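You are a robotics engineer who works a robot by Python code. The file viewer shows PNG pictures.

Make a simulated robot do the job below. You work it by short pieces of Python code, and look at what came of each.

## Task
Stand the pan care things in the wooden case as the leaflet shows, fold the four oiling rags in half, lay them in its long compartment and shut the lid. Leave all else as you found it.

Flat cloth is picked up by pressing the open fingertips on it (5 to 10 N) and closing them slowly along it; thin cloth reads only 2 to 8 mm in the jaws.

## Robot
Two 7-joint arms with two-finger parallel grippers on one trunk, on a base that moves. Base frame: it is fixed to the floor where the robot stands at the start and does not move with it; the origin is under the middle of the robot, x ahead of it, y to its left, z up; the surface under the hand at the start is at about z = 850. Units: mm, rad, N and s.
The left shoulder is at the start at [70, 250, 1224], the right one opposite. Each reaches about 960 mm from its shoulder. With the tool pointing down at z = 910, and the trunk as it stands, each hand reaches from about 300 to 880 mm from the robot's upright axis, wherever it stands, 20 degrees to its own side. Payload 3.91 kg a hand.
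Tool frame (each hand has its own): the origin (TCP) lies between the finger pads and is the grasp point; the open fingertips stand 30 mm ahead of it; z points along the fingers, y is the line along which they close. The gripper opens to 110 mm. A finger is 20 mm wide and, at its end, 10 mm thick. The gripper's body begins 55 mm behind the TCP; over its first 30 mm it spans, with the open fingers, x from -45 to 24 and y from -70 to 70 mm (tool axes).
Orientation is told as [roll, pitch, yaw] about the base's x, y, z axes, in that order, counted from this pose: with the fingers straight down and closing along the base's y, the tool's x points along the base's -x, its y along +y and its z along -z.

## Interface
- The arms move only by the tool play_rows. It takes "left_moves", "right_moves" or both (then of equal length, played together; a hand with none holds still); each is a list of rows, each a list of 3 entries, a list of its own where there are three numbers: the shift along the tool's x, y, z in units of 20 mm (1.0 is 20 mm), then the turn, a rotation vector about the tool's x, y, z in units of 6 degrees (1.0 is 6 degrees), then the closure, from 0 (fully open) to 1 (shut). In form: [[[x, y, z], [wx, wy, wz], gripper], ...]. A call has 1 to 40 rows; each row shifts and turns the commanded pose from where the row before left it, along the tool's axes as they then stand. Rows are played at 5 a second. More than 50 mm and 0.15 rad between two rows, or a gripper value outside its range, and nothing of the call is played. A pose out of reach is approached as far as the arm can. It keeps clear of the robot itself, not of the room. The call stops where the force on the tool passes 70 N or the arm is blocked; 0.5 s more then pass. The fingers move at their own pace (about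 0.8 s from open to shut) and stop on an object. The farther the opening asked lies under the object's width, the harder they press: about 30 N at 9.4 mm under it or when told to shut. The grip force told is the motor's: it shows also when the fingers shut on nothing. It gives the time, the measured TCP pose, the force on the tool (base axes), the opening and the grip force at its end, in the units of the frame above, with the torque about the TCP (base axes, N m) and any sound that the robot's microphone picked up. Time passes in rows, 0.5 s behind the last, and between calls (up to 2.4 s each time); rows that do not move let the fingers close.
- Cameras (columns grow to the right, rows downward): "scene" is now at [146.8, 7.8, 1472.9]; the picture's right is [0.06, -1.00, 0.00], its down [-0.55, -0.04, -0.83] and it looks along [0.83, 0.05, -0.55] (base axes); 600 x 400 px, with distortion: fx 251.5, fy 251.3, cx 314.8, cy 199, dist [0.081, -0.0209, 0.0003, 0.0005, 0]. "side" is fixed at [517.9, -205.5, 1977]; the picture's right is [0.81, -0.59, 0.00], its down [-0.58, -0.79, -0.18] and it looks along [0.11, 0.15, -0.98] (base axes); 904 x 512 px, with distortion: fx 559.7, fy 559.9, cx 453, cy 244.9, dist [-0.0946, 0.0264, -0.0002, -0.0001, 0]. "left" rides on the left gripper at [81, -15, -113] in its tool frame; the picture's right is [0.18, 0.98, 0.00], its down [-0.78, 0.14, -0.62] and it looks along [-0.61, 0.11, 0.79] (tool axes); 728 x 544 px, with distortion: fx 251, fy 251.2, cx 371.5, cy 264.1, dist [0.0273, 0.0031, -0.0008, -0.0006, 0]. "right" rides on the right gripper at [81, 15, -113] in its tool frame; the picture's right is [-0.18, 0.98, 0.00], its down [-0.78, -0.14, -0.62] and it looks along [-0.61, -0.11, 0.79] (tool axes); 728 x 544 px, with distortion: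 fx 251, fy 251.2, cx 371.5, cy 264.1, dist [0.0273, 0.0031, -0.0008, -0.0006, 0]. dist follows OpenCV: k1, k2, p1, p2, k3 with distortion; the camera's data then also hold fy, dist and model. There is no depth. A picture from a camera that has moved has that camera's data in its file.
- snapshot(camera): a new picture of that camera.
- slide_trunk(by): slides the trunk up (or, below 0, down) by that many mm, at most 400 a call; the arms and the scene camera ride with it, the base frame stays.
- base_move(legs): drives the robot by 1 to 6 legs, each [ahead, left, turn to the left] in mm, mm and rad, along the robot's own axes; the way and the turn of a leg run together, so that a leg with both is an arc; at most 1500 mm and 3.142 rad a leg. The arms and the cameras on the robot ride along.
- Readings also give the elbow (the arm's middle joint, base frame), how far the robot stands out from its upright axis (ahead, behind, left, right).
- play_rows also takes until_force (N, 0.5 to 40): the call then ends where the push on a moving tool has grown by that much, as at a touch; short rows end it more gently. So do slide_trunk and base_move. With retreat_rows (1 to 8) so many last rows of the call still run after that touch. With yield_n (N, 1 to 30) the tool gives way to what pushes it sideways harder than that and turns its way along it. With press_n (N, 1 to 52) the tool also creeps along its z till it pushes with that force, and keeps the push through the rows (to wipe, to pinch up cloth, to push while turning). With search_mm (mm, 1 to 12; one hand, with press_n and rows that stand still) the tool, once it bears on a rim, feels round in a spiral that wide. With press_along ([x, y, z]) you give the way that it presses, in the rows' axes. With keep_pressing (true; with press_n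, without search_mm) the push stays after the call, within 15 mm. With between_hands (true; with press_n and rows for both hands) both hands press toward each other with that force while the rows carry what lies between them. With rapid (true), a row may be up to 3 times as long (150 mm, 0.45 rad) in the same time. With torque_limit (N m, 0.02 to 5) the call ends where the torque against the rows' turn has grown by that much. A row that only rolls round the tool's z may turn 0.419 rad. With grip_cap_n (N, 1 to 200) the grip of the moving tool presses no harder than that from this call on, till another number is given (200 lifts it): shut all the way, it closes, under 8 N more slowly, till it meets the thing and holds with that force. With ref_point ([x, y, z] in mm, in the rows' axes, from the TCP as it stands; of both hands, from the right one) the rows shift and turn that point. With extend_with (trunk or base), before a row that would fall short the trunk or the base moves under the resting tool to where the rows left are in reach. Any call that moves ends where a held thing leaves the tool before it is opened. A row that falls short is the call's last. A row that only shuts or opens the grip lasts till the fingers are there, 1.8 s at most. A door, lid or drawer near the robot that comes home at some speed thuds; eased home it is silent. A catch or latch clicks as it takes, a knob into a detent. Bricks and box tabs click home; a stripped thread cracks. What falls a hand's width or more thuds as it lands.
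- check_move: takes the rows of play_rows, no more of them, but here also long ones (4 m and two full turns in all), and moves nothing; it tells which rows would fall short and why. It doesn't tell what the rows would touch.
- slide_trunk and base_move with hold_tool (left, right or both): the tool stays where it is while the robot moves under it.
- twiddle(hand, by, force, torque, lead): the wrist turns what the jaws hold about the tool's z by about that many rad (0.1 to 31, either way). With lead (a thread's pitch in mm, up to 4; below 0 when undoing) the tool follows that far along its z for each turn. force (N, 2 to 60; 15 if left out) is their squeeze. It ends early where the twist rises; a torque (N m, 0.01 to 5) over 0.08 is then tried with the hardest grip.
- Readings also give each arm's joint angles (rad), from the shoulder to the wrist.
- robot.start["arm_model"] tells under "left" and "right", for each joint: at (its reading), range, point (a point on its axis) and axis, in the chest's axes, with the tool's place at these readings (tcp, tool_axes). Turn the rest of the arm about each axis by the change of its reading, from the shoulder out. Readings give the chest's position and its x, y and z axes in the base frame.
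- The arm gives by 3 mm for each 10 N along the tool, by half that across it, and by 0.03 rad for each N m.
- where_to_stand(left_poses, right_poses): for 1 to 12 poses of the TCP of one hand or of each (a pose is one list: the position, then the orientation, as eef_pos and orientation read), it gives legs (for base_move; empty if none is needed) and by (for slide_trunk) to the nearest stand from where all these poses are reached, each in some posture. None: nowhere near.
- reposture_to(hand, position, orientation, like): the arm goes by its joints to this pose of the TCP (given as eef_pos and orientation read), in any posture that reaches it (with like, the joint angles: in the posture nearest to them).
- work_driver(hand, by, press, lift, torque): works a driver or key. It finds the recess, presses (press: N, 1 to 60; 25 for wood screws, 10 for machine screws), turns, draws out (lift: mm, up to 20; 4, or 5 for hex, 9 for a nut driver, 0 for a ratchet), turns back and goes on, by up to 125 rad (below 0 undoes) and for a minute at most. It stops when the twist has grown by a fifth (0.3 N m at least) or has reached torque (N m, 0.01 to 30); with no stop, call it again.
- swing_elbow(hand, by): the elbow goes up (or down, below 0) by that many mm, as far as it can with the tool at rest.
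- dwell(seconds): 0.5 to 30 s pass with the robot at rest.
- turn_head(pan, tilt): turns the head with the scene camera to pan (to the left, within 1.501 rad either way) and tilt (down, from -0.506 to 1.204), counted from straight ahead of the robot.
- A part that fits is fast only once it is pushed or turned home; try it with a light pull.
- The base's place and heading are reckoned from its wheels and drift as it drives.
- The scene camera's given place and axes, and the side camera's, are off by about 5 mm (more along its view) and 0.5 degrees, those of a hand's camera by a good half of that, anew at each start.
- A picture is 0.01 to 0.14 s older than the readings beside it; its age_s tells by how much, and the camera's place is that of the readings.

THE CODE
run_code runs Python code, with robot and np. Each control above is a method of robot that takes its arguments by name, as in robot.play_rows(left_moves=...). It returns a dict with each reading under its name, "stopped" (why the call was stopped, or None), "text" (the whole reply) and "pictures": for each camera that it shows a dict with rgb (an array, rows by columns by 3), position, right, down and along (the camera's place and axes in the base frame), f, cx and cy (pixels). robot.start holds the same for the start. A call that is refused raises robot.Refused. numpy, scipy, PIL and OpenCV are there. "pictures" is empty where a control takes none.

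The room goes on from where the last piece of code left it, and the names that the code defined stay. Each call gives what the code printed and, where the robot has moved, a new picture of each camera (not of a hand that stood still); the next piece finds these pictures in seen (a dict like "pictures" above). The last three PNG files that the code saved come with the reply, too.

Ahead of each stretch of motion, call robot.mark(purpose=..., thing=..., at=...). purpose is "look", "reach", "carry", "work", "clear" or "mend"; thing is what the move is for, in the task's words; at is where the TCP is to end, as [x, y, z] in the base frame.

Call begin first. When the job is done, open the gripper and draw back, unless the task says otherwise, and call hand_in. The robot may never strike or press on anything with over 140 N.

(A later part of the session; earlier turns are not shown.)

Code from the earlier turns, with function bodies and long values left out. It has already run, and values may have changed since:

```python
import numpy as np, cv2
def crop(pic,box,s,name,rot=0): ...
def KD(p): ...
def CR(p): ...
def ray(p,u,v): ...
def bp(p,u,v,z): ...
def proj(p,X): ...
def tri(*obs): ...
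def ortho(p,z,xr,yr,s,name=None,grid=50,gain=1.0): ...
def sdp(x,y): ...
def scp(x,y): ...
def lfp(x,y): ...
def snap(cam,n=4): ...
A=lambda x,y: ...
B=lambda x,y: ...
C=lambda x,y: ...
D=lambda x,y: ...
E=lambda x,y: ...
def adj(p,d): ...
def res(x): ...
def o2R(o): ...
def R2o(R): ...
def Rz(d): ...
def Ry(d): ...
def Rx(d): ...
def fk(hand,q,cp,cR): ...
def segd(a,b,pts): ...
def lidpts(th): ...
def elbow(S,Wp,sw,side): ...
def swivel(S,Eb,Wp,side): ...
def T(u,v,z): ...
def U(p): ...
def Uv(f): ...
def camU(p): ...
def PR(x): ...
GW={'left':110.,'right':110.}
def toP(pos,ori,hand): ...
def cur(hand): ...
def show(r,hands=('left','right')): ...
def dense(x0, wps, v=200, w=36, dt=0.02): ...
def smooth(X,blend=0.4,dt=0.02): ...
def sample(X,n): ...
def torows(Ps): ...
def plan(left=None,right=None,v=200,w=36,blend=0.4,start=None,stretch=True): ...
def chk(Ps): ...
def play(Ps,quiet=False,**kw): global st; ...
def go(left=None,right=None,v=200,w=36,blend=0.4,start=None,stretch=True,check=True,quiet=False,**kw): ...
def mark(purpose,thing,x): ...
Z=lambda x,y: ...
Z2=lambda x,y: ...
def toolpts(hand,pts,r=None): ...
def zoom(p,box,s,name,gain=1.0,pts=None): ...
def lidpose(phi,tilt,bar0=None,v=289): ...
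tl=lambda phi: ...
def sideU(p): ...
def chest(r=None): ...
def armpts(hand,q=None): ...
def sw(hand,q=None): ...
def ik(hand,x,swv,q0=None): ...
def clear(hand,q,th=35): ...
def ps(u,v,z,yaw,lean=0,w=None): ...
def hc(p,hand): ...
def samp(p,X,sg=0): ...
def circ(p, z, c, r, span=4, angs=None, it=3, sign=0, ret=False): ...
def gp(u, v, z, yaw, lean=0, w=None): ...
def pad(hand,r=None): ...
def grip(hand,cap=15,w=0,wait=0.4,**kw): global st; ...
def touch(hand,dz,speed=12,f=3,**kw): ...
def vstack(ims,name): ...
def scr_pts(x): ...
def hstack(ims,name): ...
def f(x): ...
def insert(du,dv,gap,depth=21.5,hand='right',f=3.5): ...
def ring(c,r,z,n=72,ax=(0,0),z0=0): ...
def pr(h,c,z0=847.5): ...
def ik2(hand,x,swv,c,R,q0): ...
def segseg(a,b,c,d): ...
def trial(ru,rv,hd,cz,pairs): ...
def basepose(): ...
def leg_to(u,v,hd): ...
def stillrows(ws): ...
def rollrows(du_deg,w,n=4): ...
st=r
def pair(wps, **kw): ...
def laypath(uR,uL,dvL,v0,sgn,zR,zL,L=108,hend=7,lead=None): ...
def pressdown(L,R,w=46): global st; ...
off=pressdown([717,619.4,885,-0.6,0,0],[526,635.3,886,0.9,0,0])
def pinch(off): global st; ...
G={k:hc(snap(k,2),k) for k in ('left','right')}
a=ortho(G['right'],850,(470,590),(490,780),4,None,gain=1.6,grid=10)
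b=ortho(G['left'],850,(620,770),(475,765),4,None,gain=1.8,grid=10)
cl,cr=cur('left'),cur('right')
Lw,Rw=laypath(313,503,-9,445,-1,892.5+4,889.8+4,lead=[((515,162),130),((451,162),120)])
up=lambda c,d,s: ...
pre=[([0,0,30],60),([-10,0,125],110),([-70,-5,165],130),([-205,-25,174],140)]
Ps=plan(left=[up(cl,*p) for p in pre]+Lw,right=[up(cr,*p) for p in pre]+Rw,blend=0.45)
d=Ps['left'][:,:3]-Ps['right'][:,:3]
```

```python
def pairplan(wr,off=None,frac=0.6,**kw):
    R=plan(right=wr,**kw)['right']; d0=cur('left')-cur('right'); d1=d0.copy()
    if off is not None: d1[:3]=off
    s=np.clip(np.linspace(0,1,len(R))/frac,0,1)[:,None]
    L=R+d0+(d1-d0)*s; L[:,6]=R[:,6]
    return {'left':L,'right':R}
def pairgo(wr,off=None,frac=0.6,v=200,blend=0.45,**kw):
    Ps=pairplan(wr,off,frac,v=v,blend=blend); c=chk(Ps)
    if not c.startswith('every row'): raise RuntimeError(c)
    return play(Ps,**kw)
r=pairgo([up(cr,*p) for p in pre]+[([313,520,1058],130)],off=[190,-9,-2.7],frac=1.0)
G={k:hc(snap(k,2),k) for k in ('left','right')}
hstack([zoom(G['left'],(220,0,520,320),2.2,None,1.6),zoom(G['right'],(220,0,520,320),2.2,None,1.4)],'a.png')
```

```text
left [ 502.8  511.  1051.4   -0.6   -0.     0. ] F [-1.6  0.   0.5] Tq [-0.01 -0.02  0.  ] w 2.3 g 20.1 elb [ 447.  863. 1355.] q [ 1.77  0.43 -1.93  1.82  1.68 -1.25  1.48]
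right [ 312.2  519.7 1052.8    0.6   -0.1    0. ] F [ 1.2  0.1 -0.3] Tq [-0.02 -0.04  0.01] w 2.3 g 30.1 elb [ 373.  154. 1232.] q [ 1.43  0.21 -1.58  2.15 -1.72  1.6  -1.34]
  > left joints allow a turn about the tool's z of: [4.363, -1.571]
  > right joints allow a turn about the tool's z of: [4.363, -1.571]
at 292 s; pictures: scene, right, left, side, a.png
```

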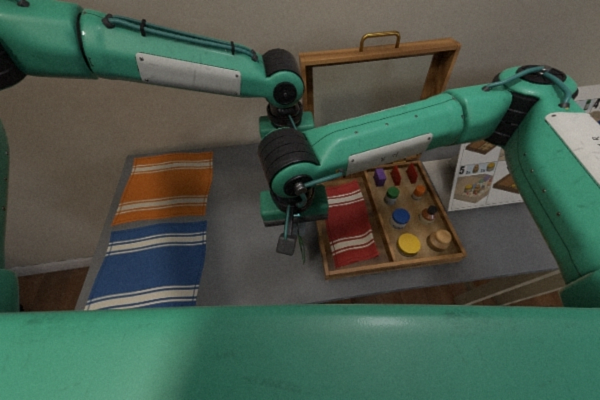

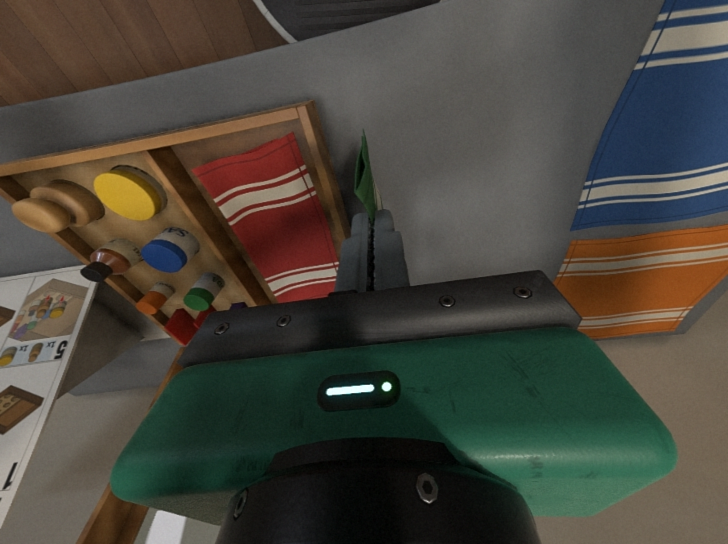

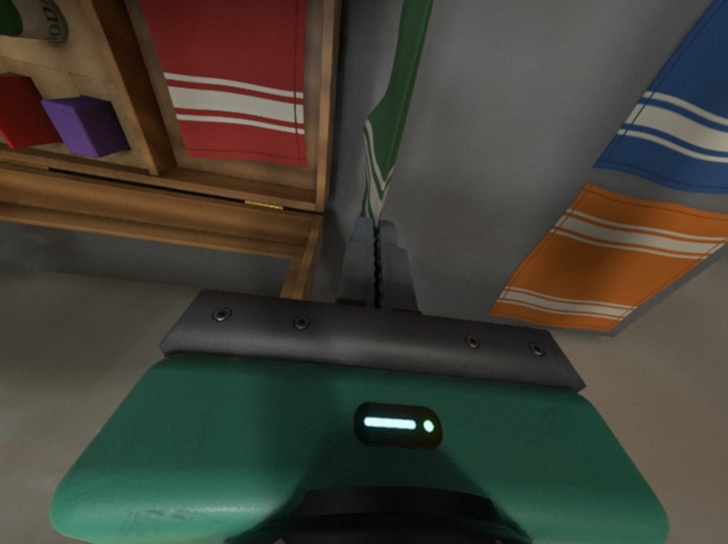

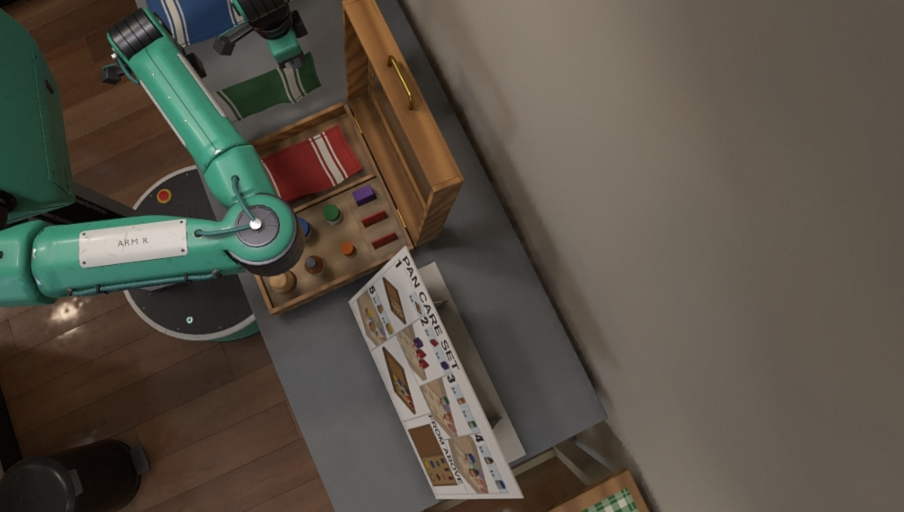

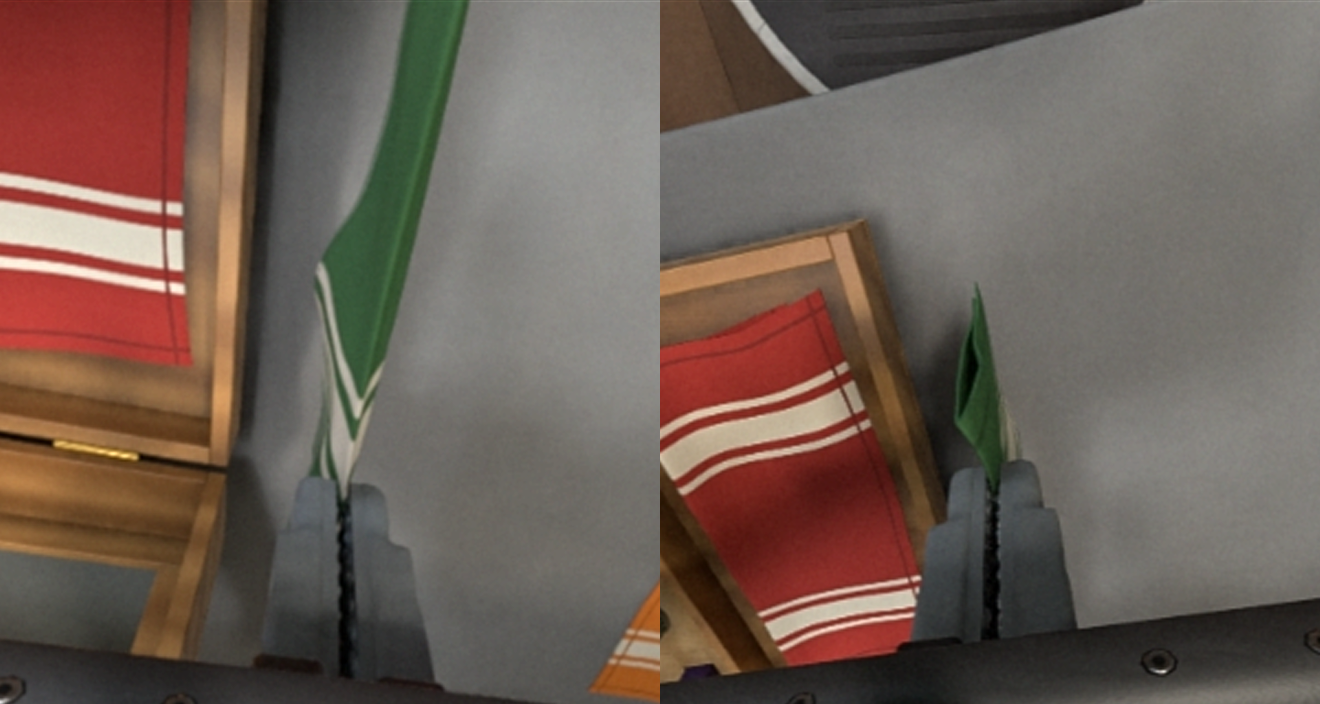

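```python
mark("carry","green oiling rag",[313,341,903])
def layR(uR,v0,zR,lead,L=108,hend=7,sgn=-1):
    pts=lead+[((v0,150),90),((v0,L+6),70),((v0+sgn*14,L-8),60),((v0+sgn*(L-2-hend),hend+6),70),((v0+sgn*(L+3-hend),hend),40)]
    return [([uR,v,zR+h],s) for (v,h),s in pts]
r=pairgo(layR(313.5,445,896.5,[((451,161),120)]),off=[189,-9,-2.2],frac=0.3,blend=0.4)
def lookin(z=863):
    global G
    G={k:hc(snap(k,2),k) for k in ('left','right')}
    a=ortho(G['right'],z,(240,440),(270,500),3.5,None,gain=1.7,grid=10)
    b=ortho(G['left'],z,(390,580),(270,500),3.5,None,gain=2.0,grid=10)
    vstack([b,a],'a.png')
lookin()
```

```text
left [502.4 332.  900.9  -0.5   0.1   0.1] F [-2.2  0.3  1.4] Tq [-0.    0.02  0.  ] w 2.3 g 19.9 elb [ 450.  669. 1247.] q [ 1.49 -0.06 -2.    1.28  1.61 -1.13  1.49]
right [313.2 341.1 903.3   0.6  -0.3   0. ] F [1.6 0.8 0.8] Tq [-0.07 -0.06 -0.01] w 2.3 g 30.1 elb [ 251.  -16. 1177.] q [ 1.23  0.72 -1.82  2.23 -2.09  1.36 -1.68]
  > left joints allow a turn about the tool's z of: [4.363, -1.571]
  > right joints allow a turn about the tool's z of: [5.236, -1.571]
at 297 s; pictures: scene, right, left, side, a.png
```

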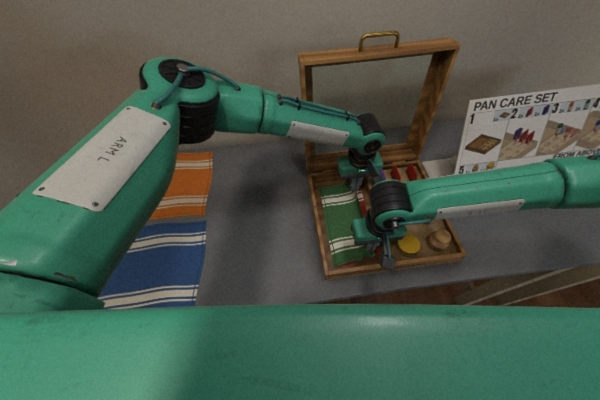

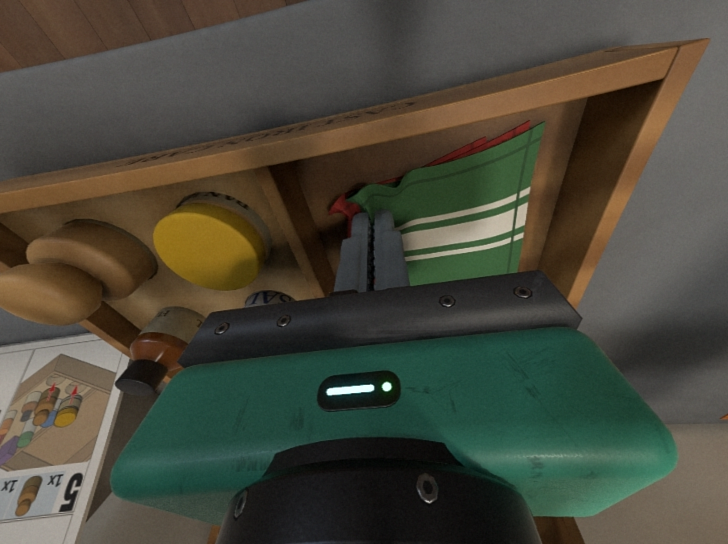

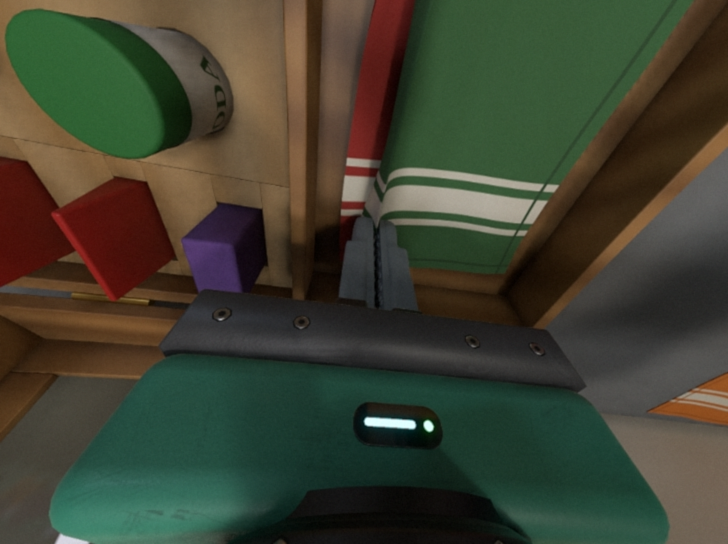

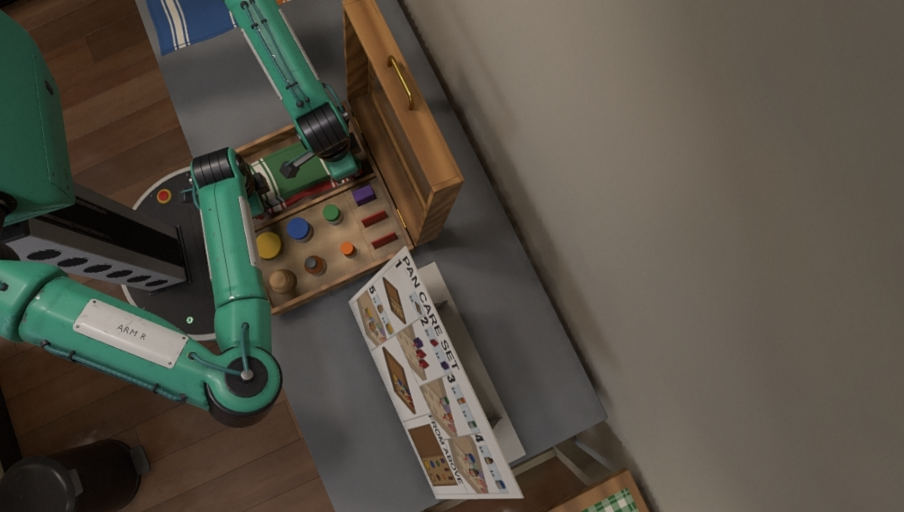

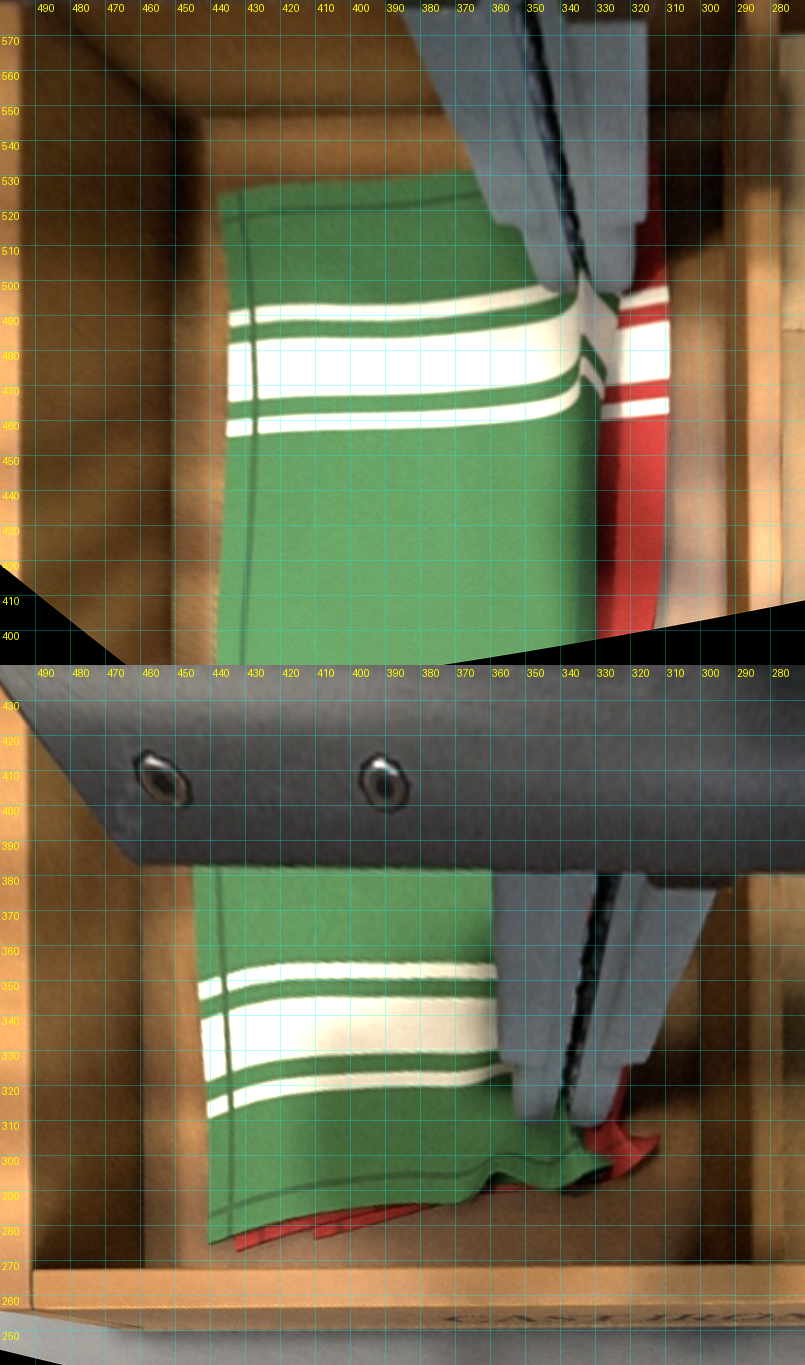

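```python
G={k:hc(snap(k,6),k) for k in ('left','right','scene')}
zoom(G['right'],(315,105,560,250),5.4,'a.png',2.2)
zoom(G['left'],(320,110,440,270),6,'b.png',2.4)
zoom(G['scene'],(310,220,400,285),12,'c.png',2.0)
```

```text
at 297 s; pictures: a.png, b.png, c.png
```

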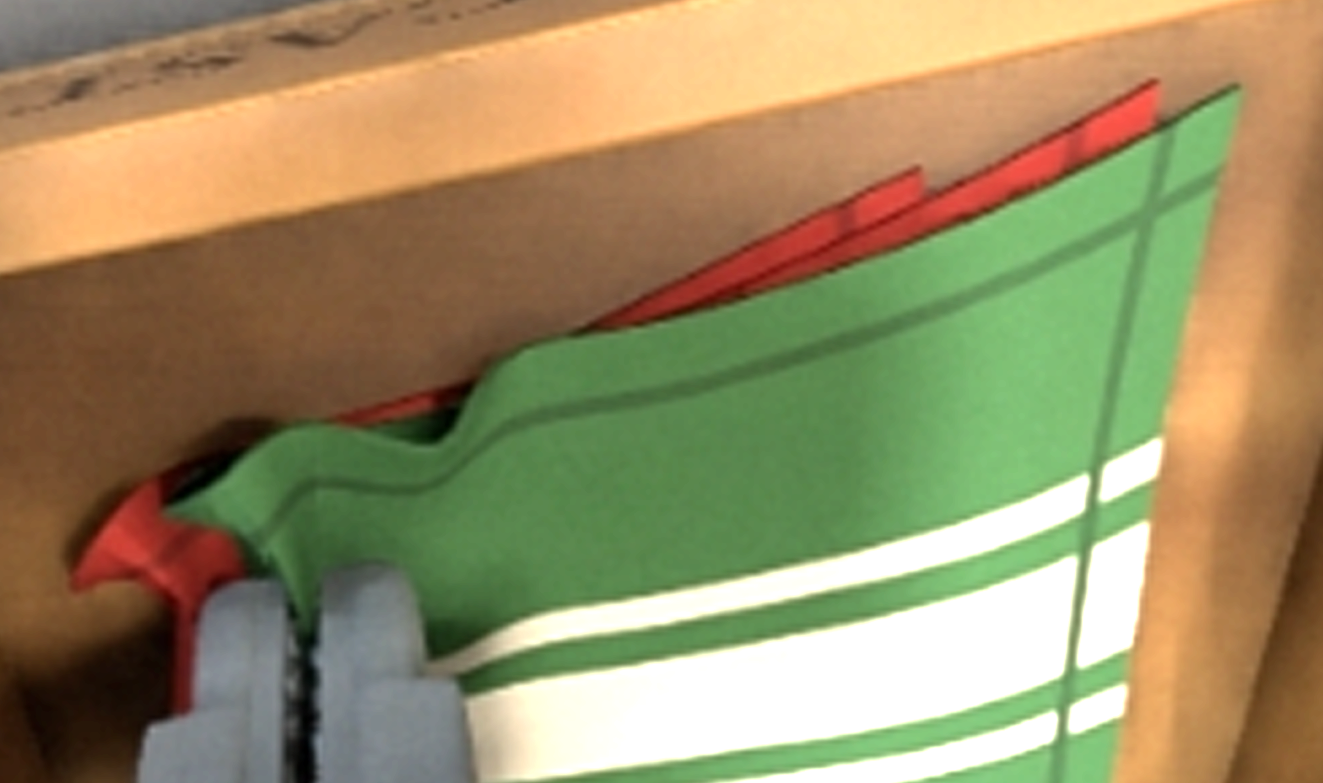

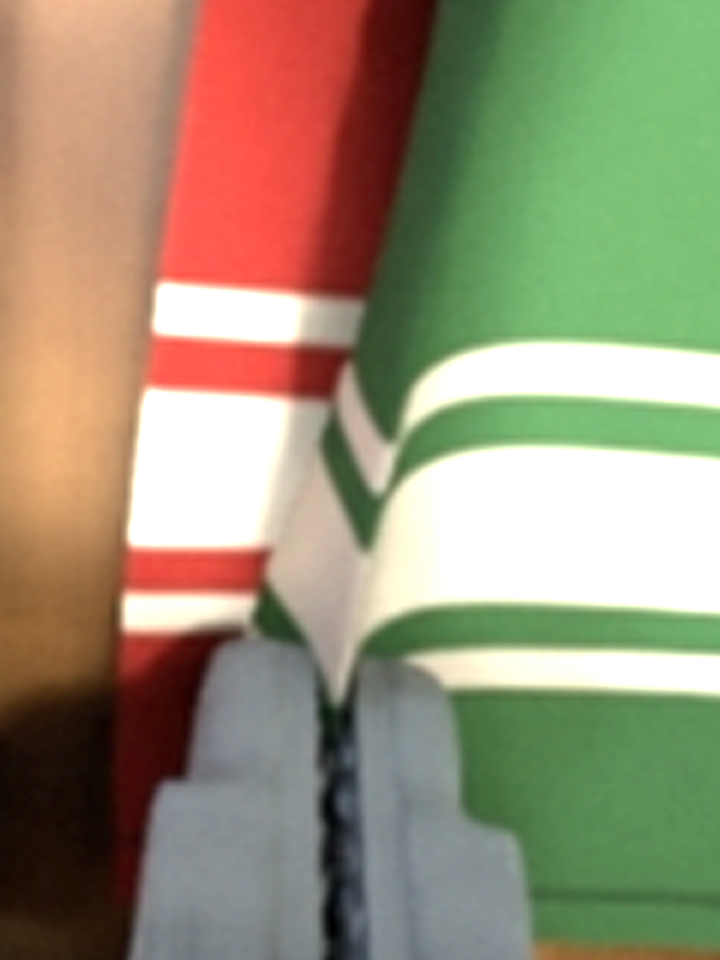

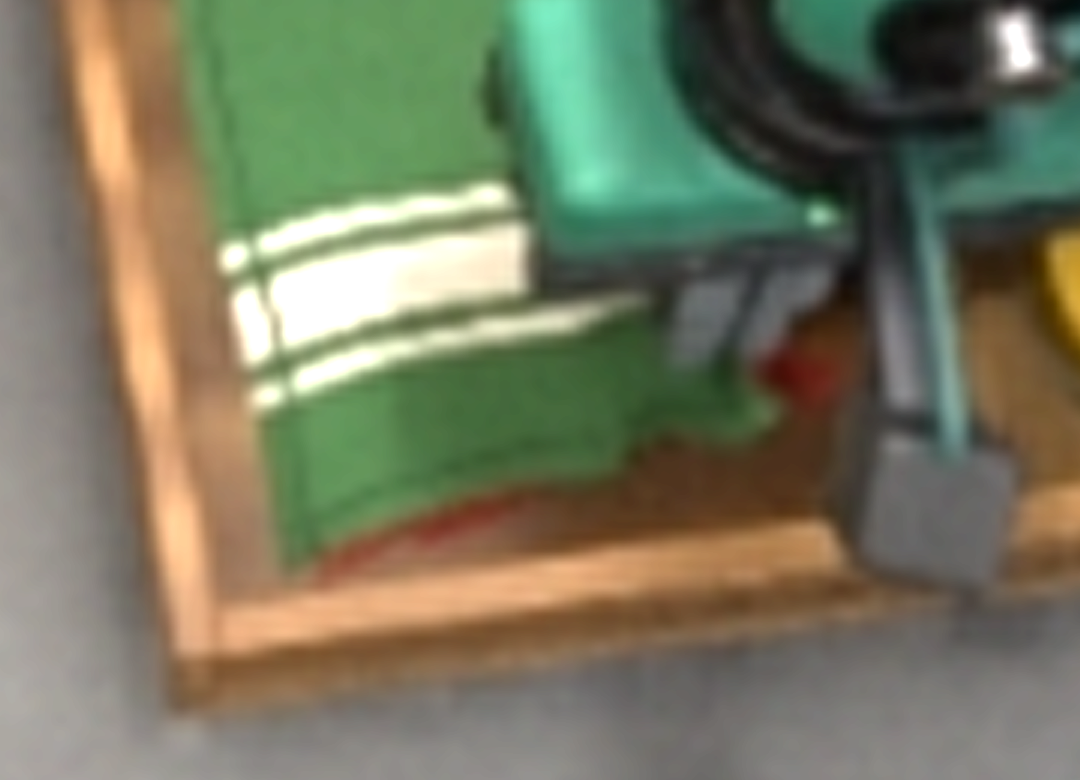

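```python
c=cur('right')
pairgo([([c[0],c[1]-8,c[2]+4],30)],blend=0.2,quiet=True)
mark("clear","green oiling rag",[313,400,1010])
go(left=[[None]*6+[16]],right=[[None]*6+[16]],blend=0.1,check=False,quiet=True)
c=cur('right')
r=pairgo([([c[0],c[1]-8,c[2]+1],35),([c[0],c[1]-8,c[2]+40],80),([c[0],c[1]+65,c[2]+100,None,None,None,32],130)],blend=0.4)
lookin(864)
zoom(G['right'],(250,90,470,230),6,'b.png',2.2)
```

```text
left [ 503.6  390.3 1005.1   -0.3   -0.1    0.1] F [-0.4 -0.1  0.6] Tq [ 0.01 -0.06  0.  ] w 30.6 g 0.1 elb [ 462.  741. 1320.] q [ 1.67  0.12 -1.93  1.54  1.68 -1.22  1.53]
right [ 313.5  398.3 1006.9    0.9   -0.1    0. ] F [-0.2  0.4  0. ] Tq [-0.06 -0.02 -0.01] w 32.5 g 0.0 elb [ 304.   26. 1217.] q [ 1.37  0.57 -1.67  2.31 -1.84  1.52 -1.53]
  > left joints allow a turn about the tool's z of: [4.363, -1.745]
  > right joints allow a turn about the tool's z of: [4.712, -1.396]
at 311 s; pictures: scene, right, left, side, a.png, b.png
```

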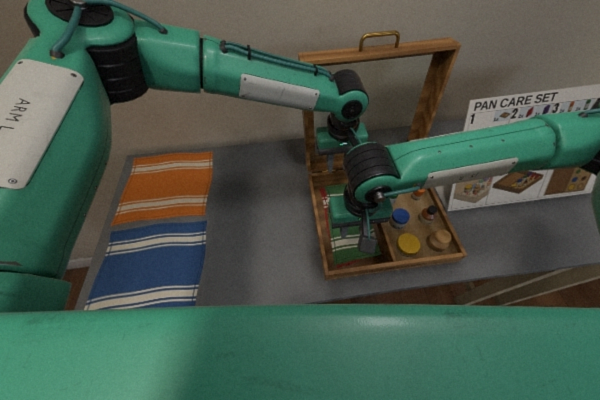

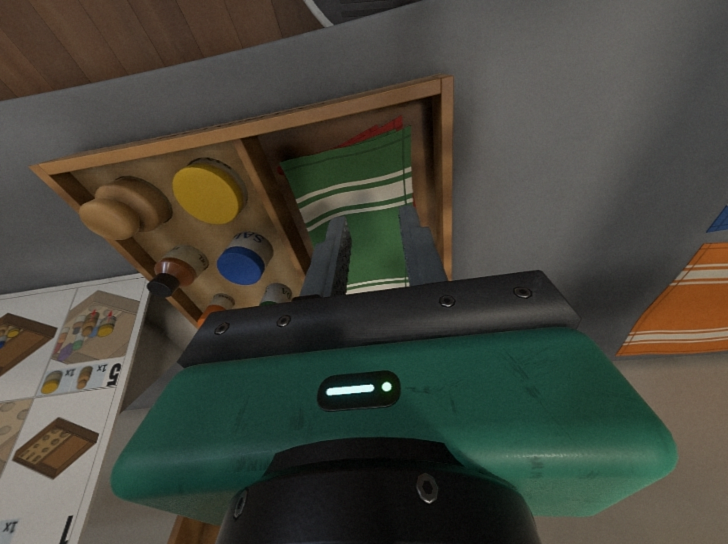

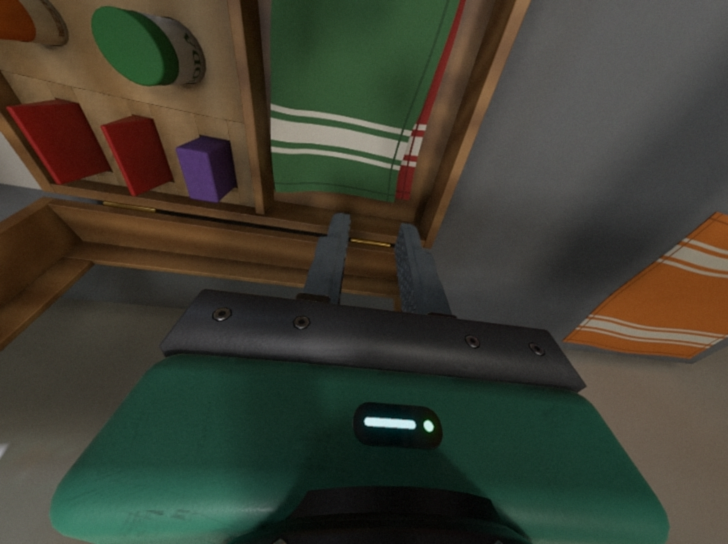

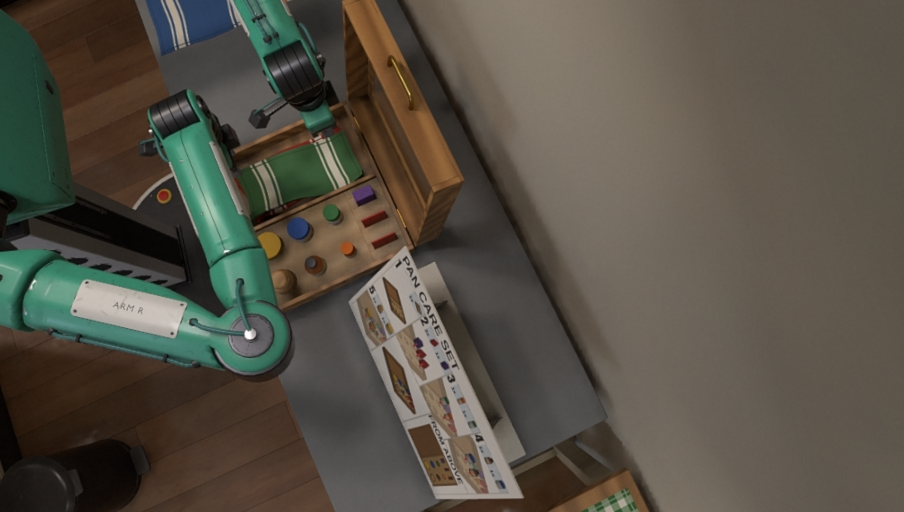

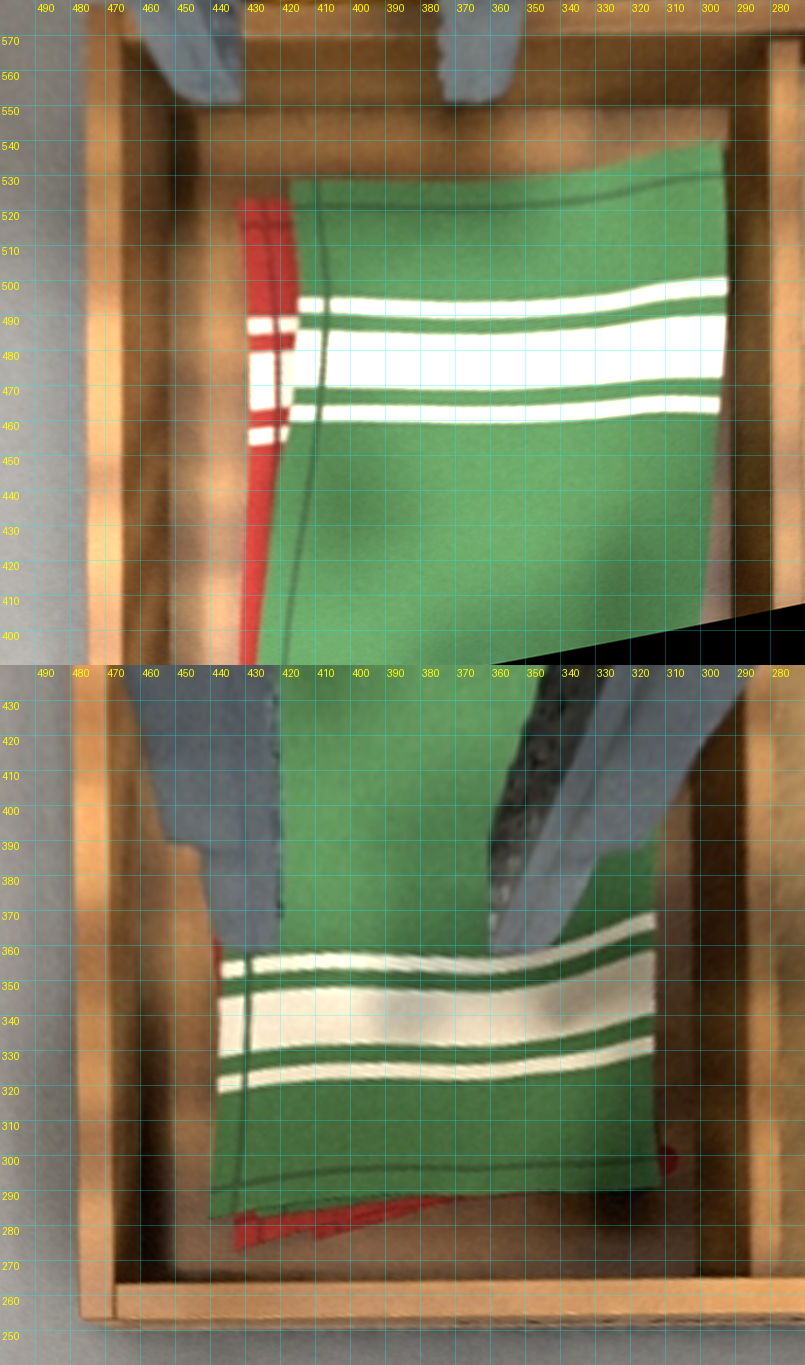

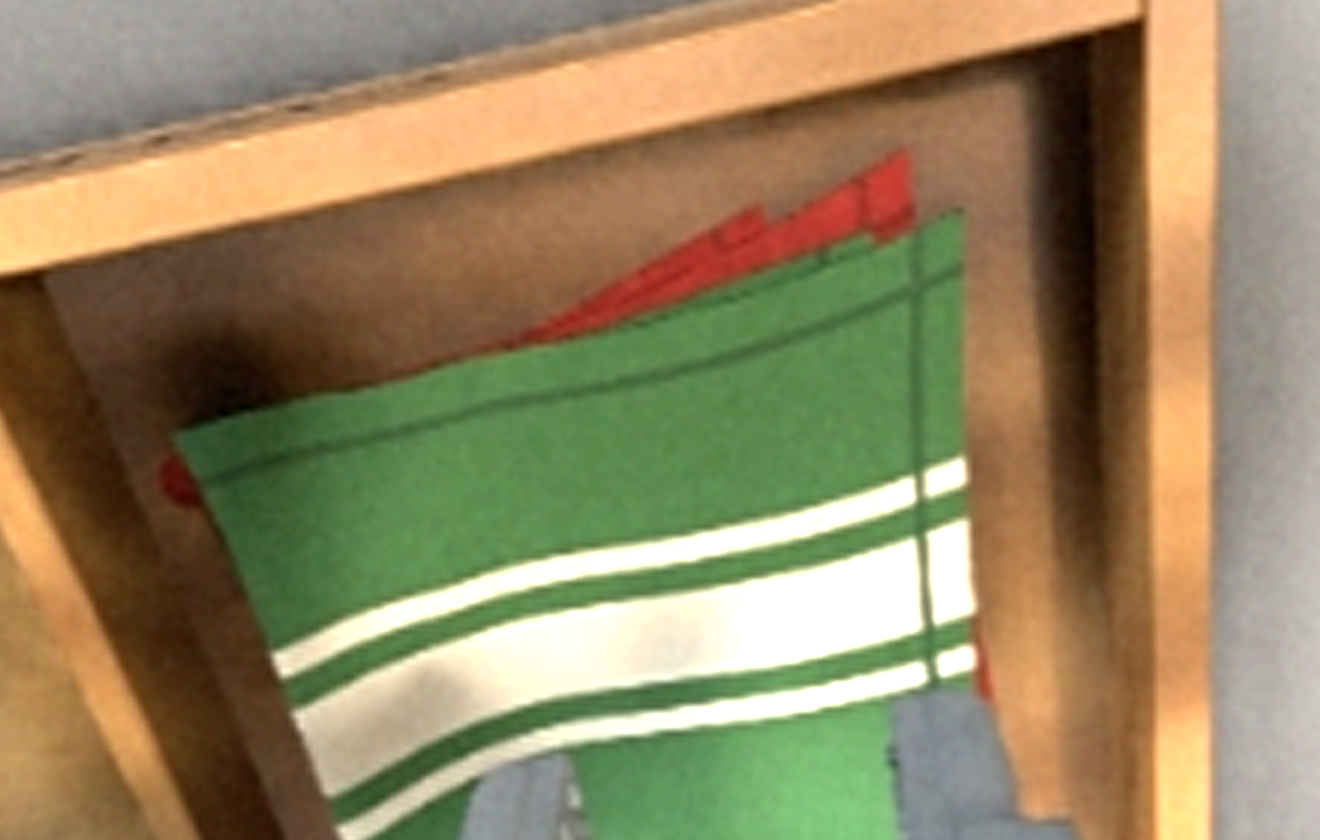

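```python
mark("reach","blue oiling rag",[258,908,883])
r=robot.base_move(legs=[leg_to(-44,768,-8)]); st=r; show(r); print(basepose())
G={k:hc(snap(k,3),k) for k in ('scene','left','right')}
ortho(G['scene'],850,(190,790),(420,1100),1.8,'a.png',gain=1.5)
a=ortho(G['right'],850,(190,560),(440,1100),1.8,None,gain=1.5)
b=ortho(G['left'],850,(380,790),(440,1100),1.8,None,gain=1.7); vstack([b,a],'b.png')
```

```text
left [ 499.3  626.5 1004.3   -0.2   -0.1    0.1] F [-0.3 -0.5  0.4] Tq [ 0.05 -0.03 -0.01] w 30.6 g 0.2 elb [ 457.  979. 1320.] q [ 1.67  0.12 -1.93  1.54  1.68 -1.22  1.52]
right [ 309.6  635.1 1006.7    1.1   -0.1    0.1] F [-0.2 -0.   0. ] Tq [-0.02 -0.01  0.01] w 32.5 g 0.0 elb [ 301.  265. 1217.] q [ 1.37  0.57 -1.66  2.3  -1.84  1.52 -1.53]
[-46.93  770.747  -8.017]
at 313 s; pictures: scene, right, left, side, a.png, b.png
```

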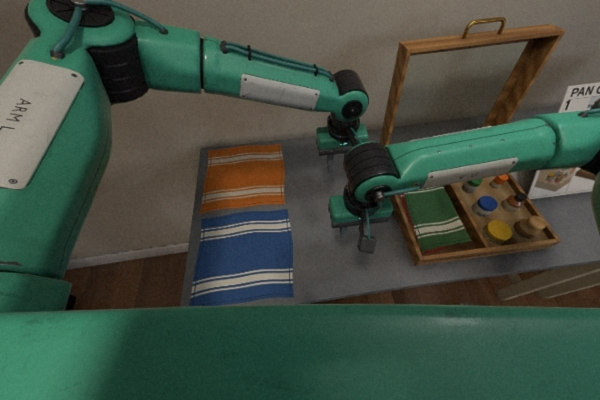

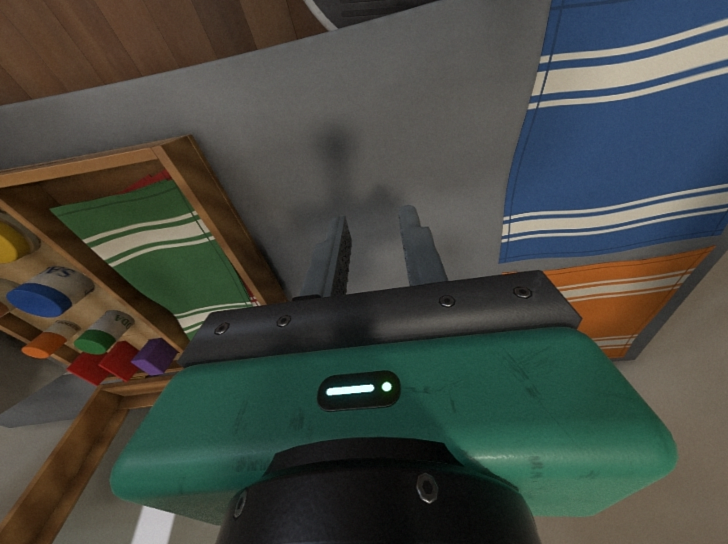

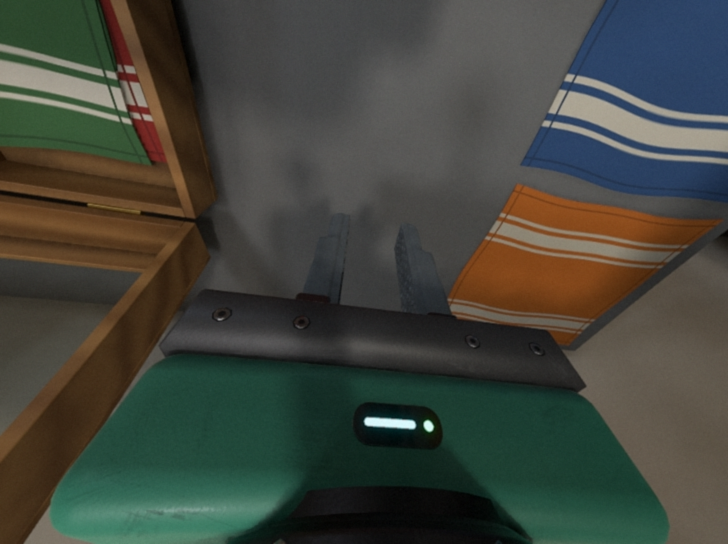

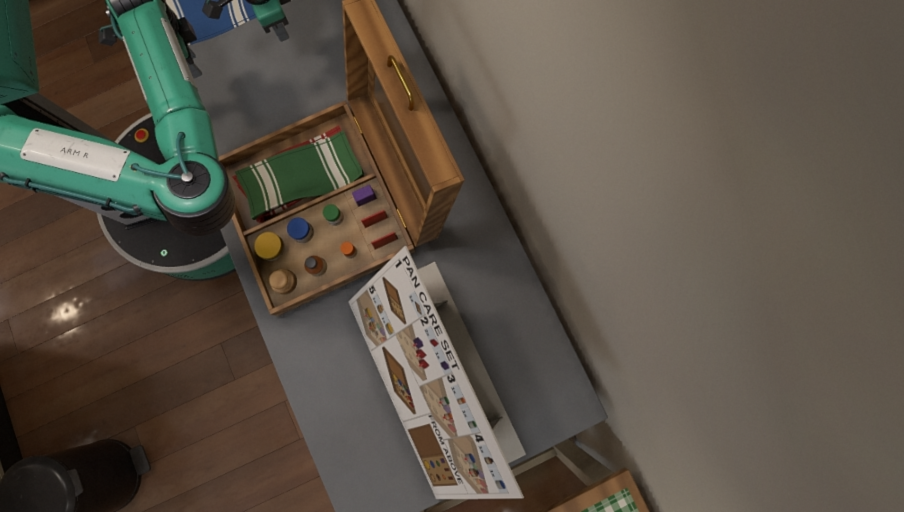

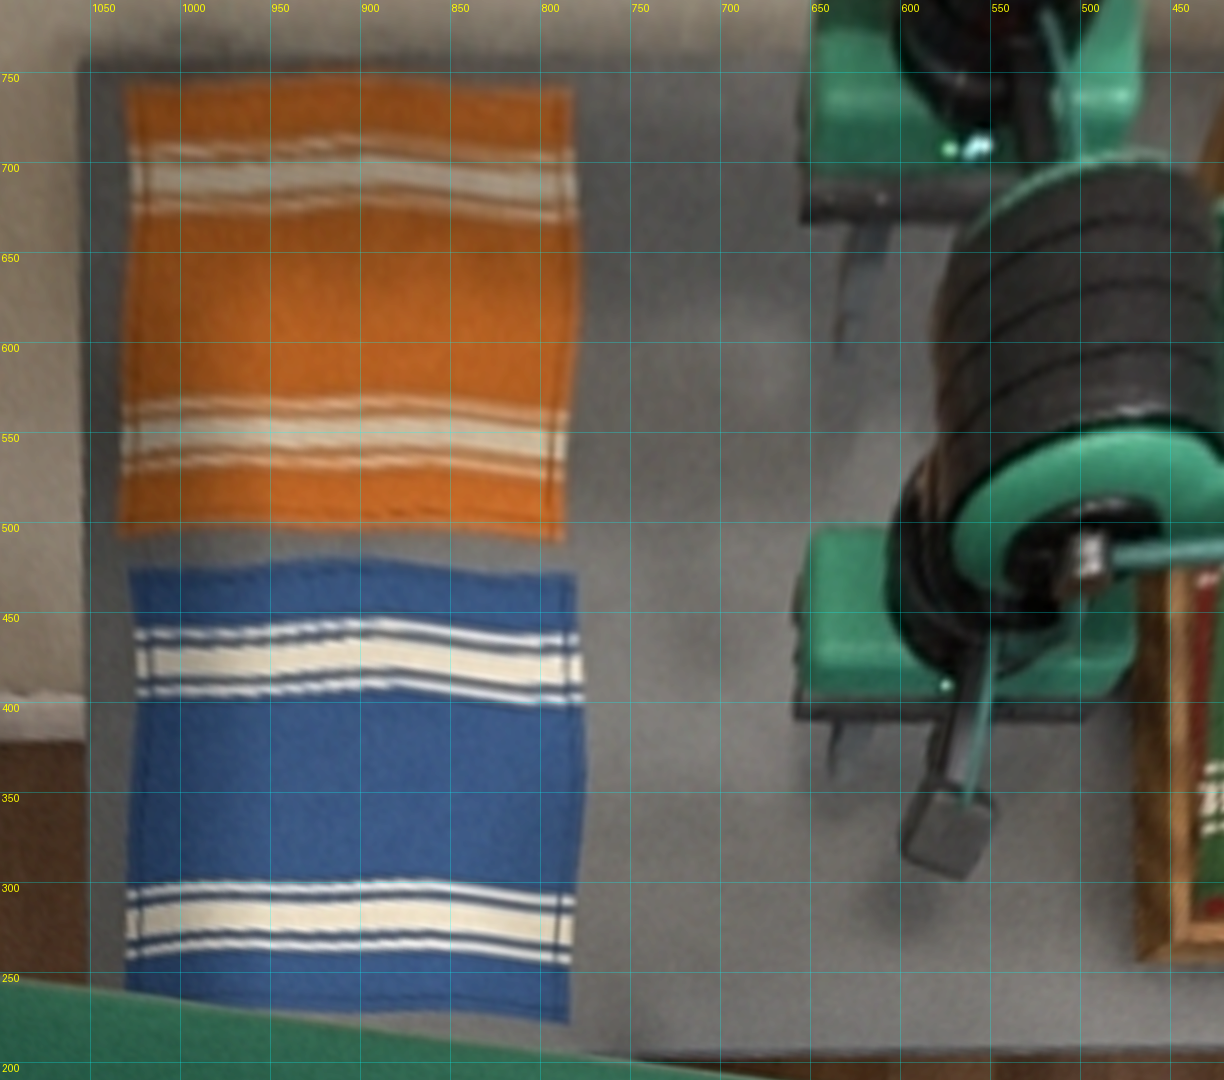

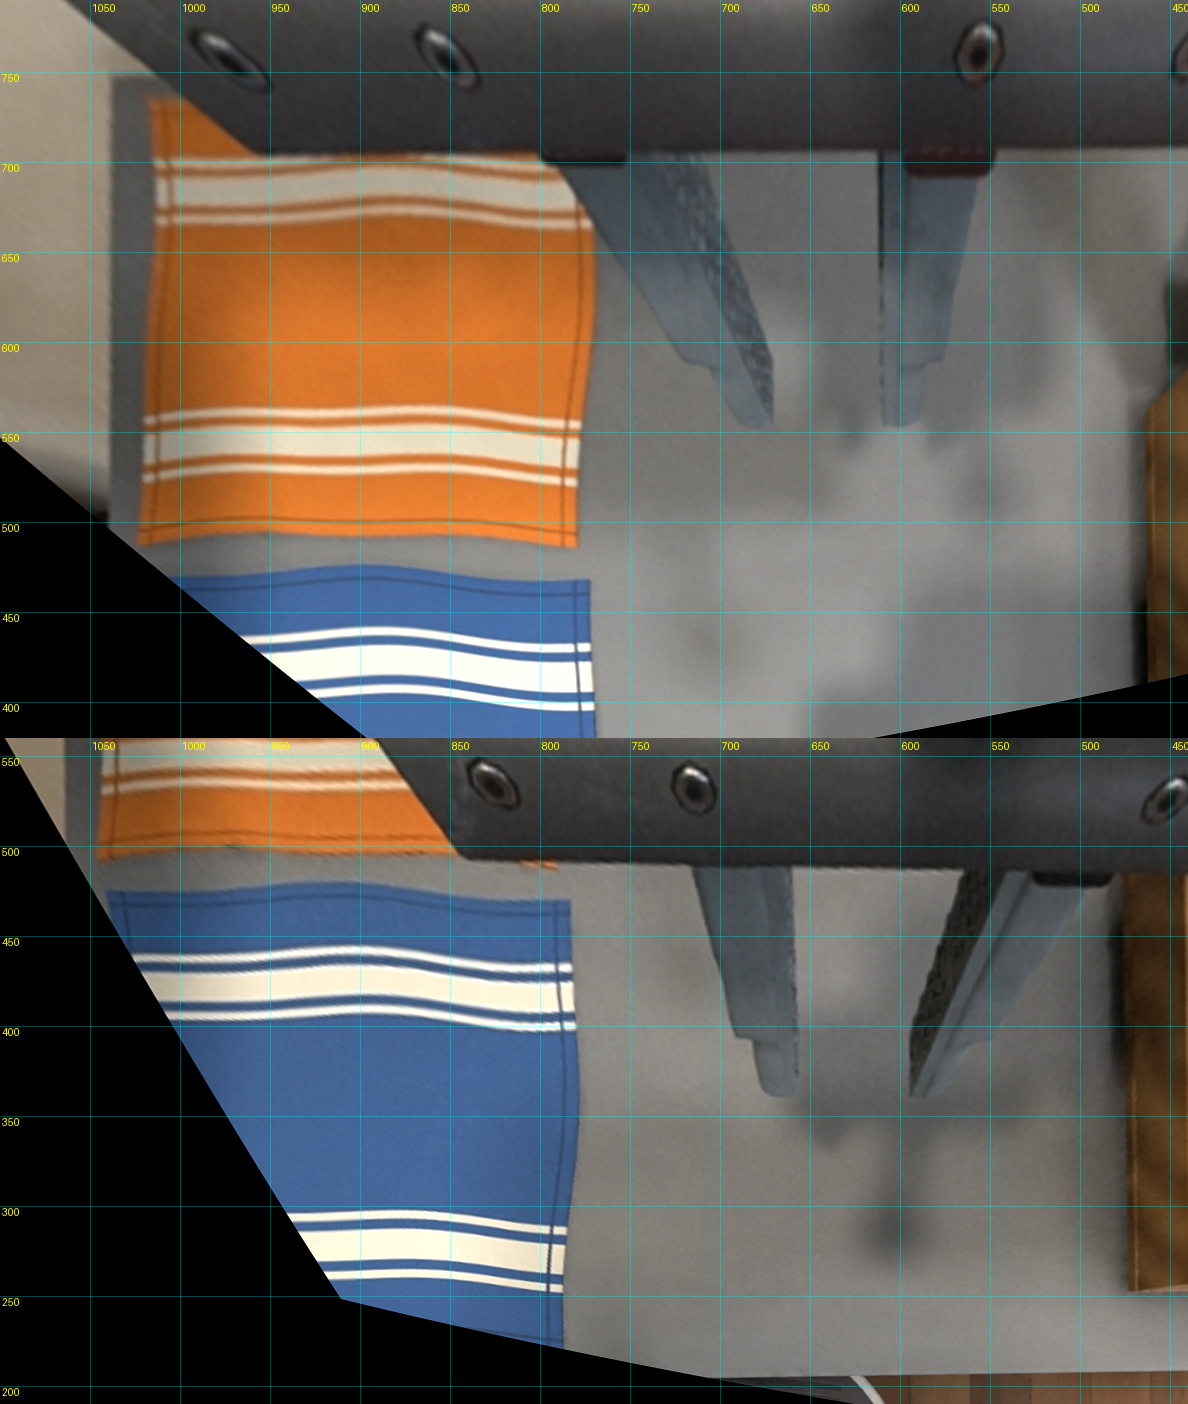

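```python
mark("reach","blue oiling rag",[257,914,883])
wl=[[455,870,975,-0.5,0,0,46],([448,900,920,-0.5,0,0,46],110)]
wr=[[264,882,975,0.7,0,0,46],([257,914,920,0.7,0,0,46],110)]
print(chk(plan(left=wl+[[448,900,878],[448,900,1045],[500,760,1060]],right=wr+[[257,914,880],[257,914,1047],[310,769,1062]],v=170)))
go(left=wl,right=wr,v=190,blend=0.5)
G={k:hc(snap(k,3),k) for k in ('left','right')}
a=ortho(G['right'],851,(200,330),(765,1055),4,None,gain=1.6,grid=10)
b=ortho(G['left'],851,(350,510),(750,1040),4,None,gain=1.8,grid=10)
vstack([b,a],'a.png')
```

```text
every row is in reach
left [447.8 901.3 920.4  -0.6   0.2   0.1] F [-0.2 -0.1  0.6] Tq [ 0.02 -0.03  0.  ] w 44.6 g 0.0 elb [ 397. 1218. 1300.] q [ 1.64  0.74 -2.18  2.04  1.34 -1.04  1.48]
right [257.2 915.2 919.5   0.3   0.2   0.1] F [-0.3  0.4  0.2] Tq [-0.06 -0.03  0.  ] w 46.5 g 0.1 elb [ 358.  559. 1140.] q [ 1.18 -0.2  -1.8   1.78 -1.97  1.51 -1.24]
  > left joints allow a turn about the tool's z of: [4.538, -1.571]
  > right joints allow a turn about the tool's z of: [4.538, -1.745]
at 317 s; pictures: scene, right, left, side, a.png
```

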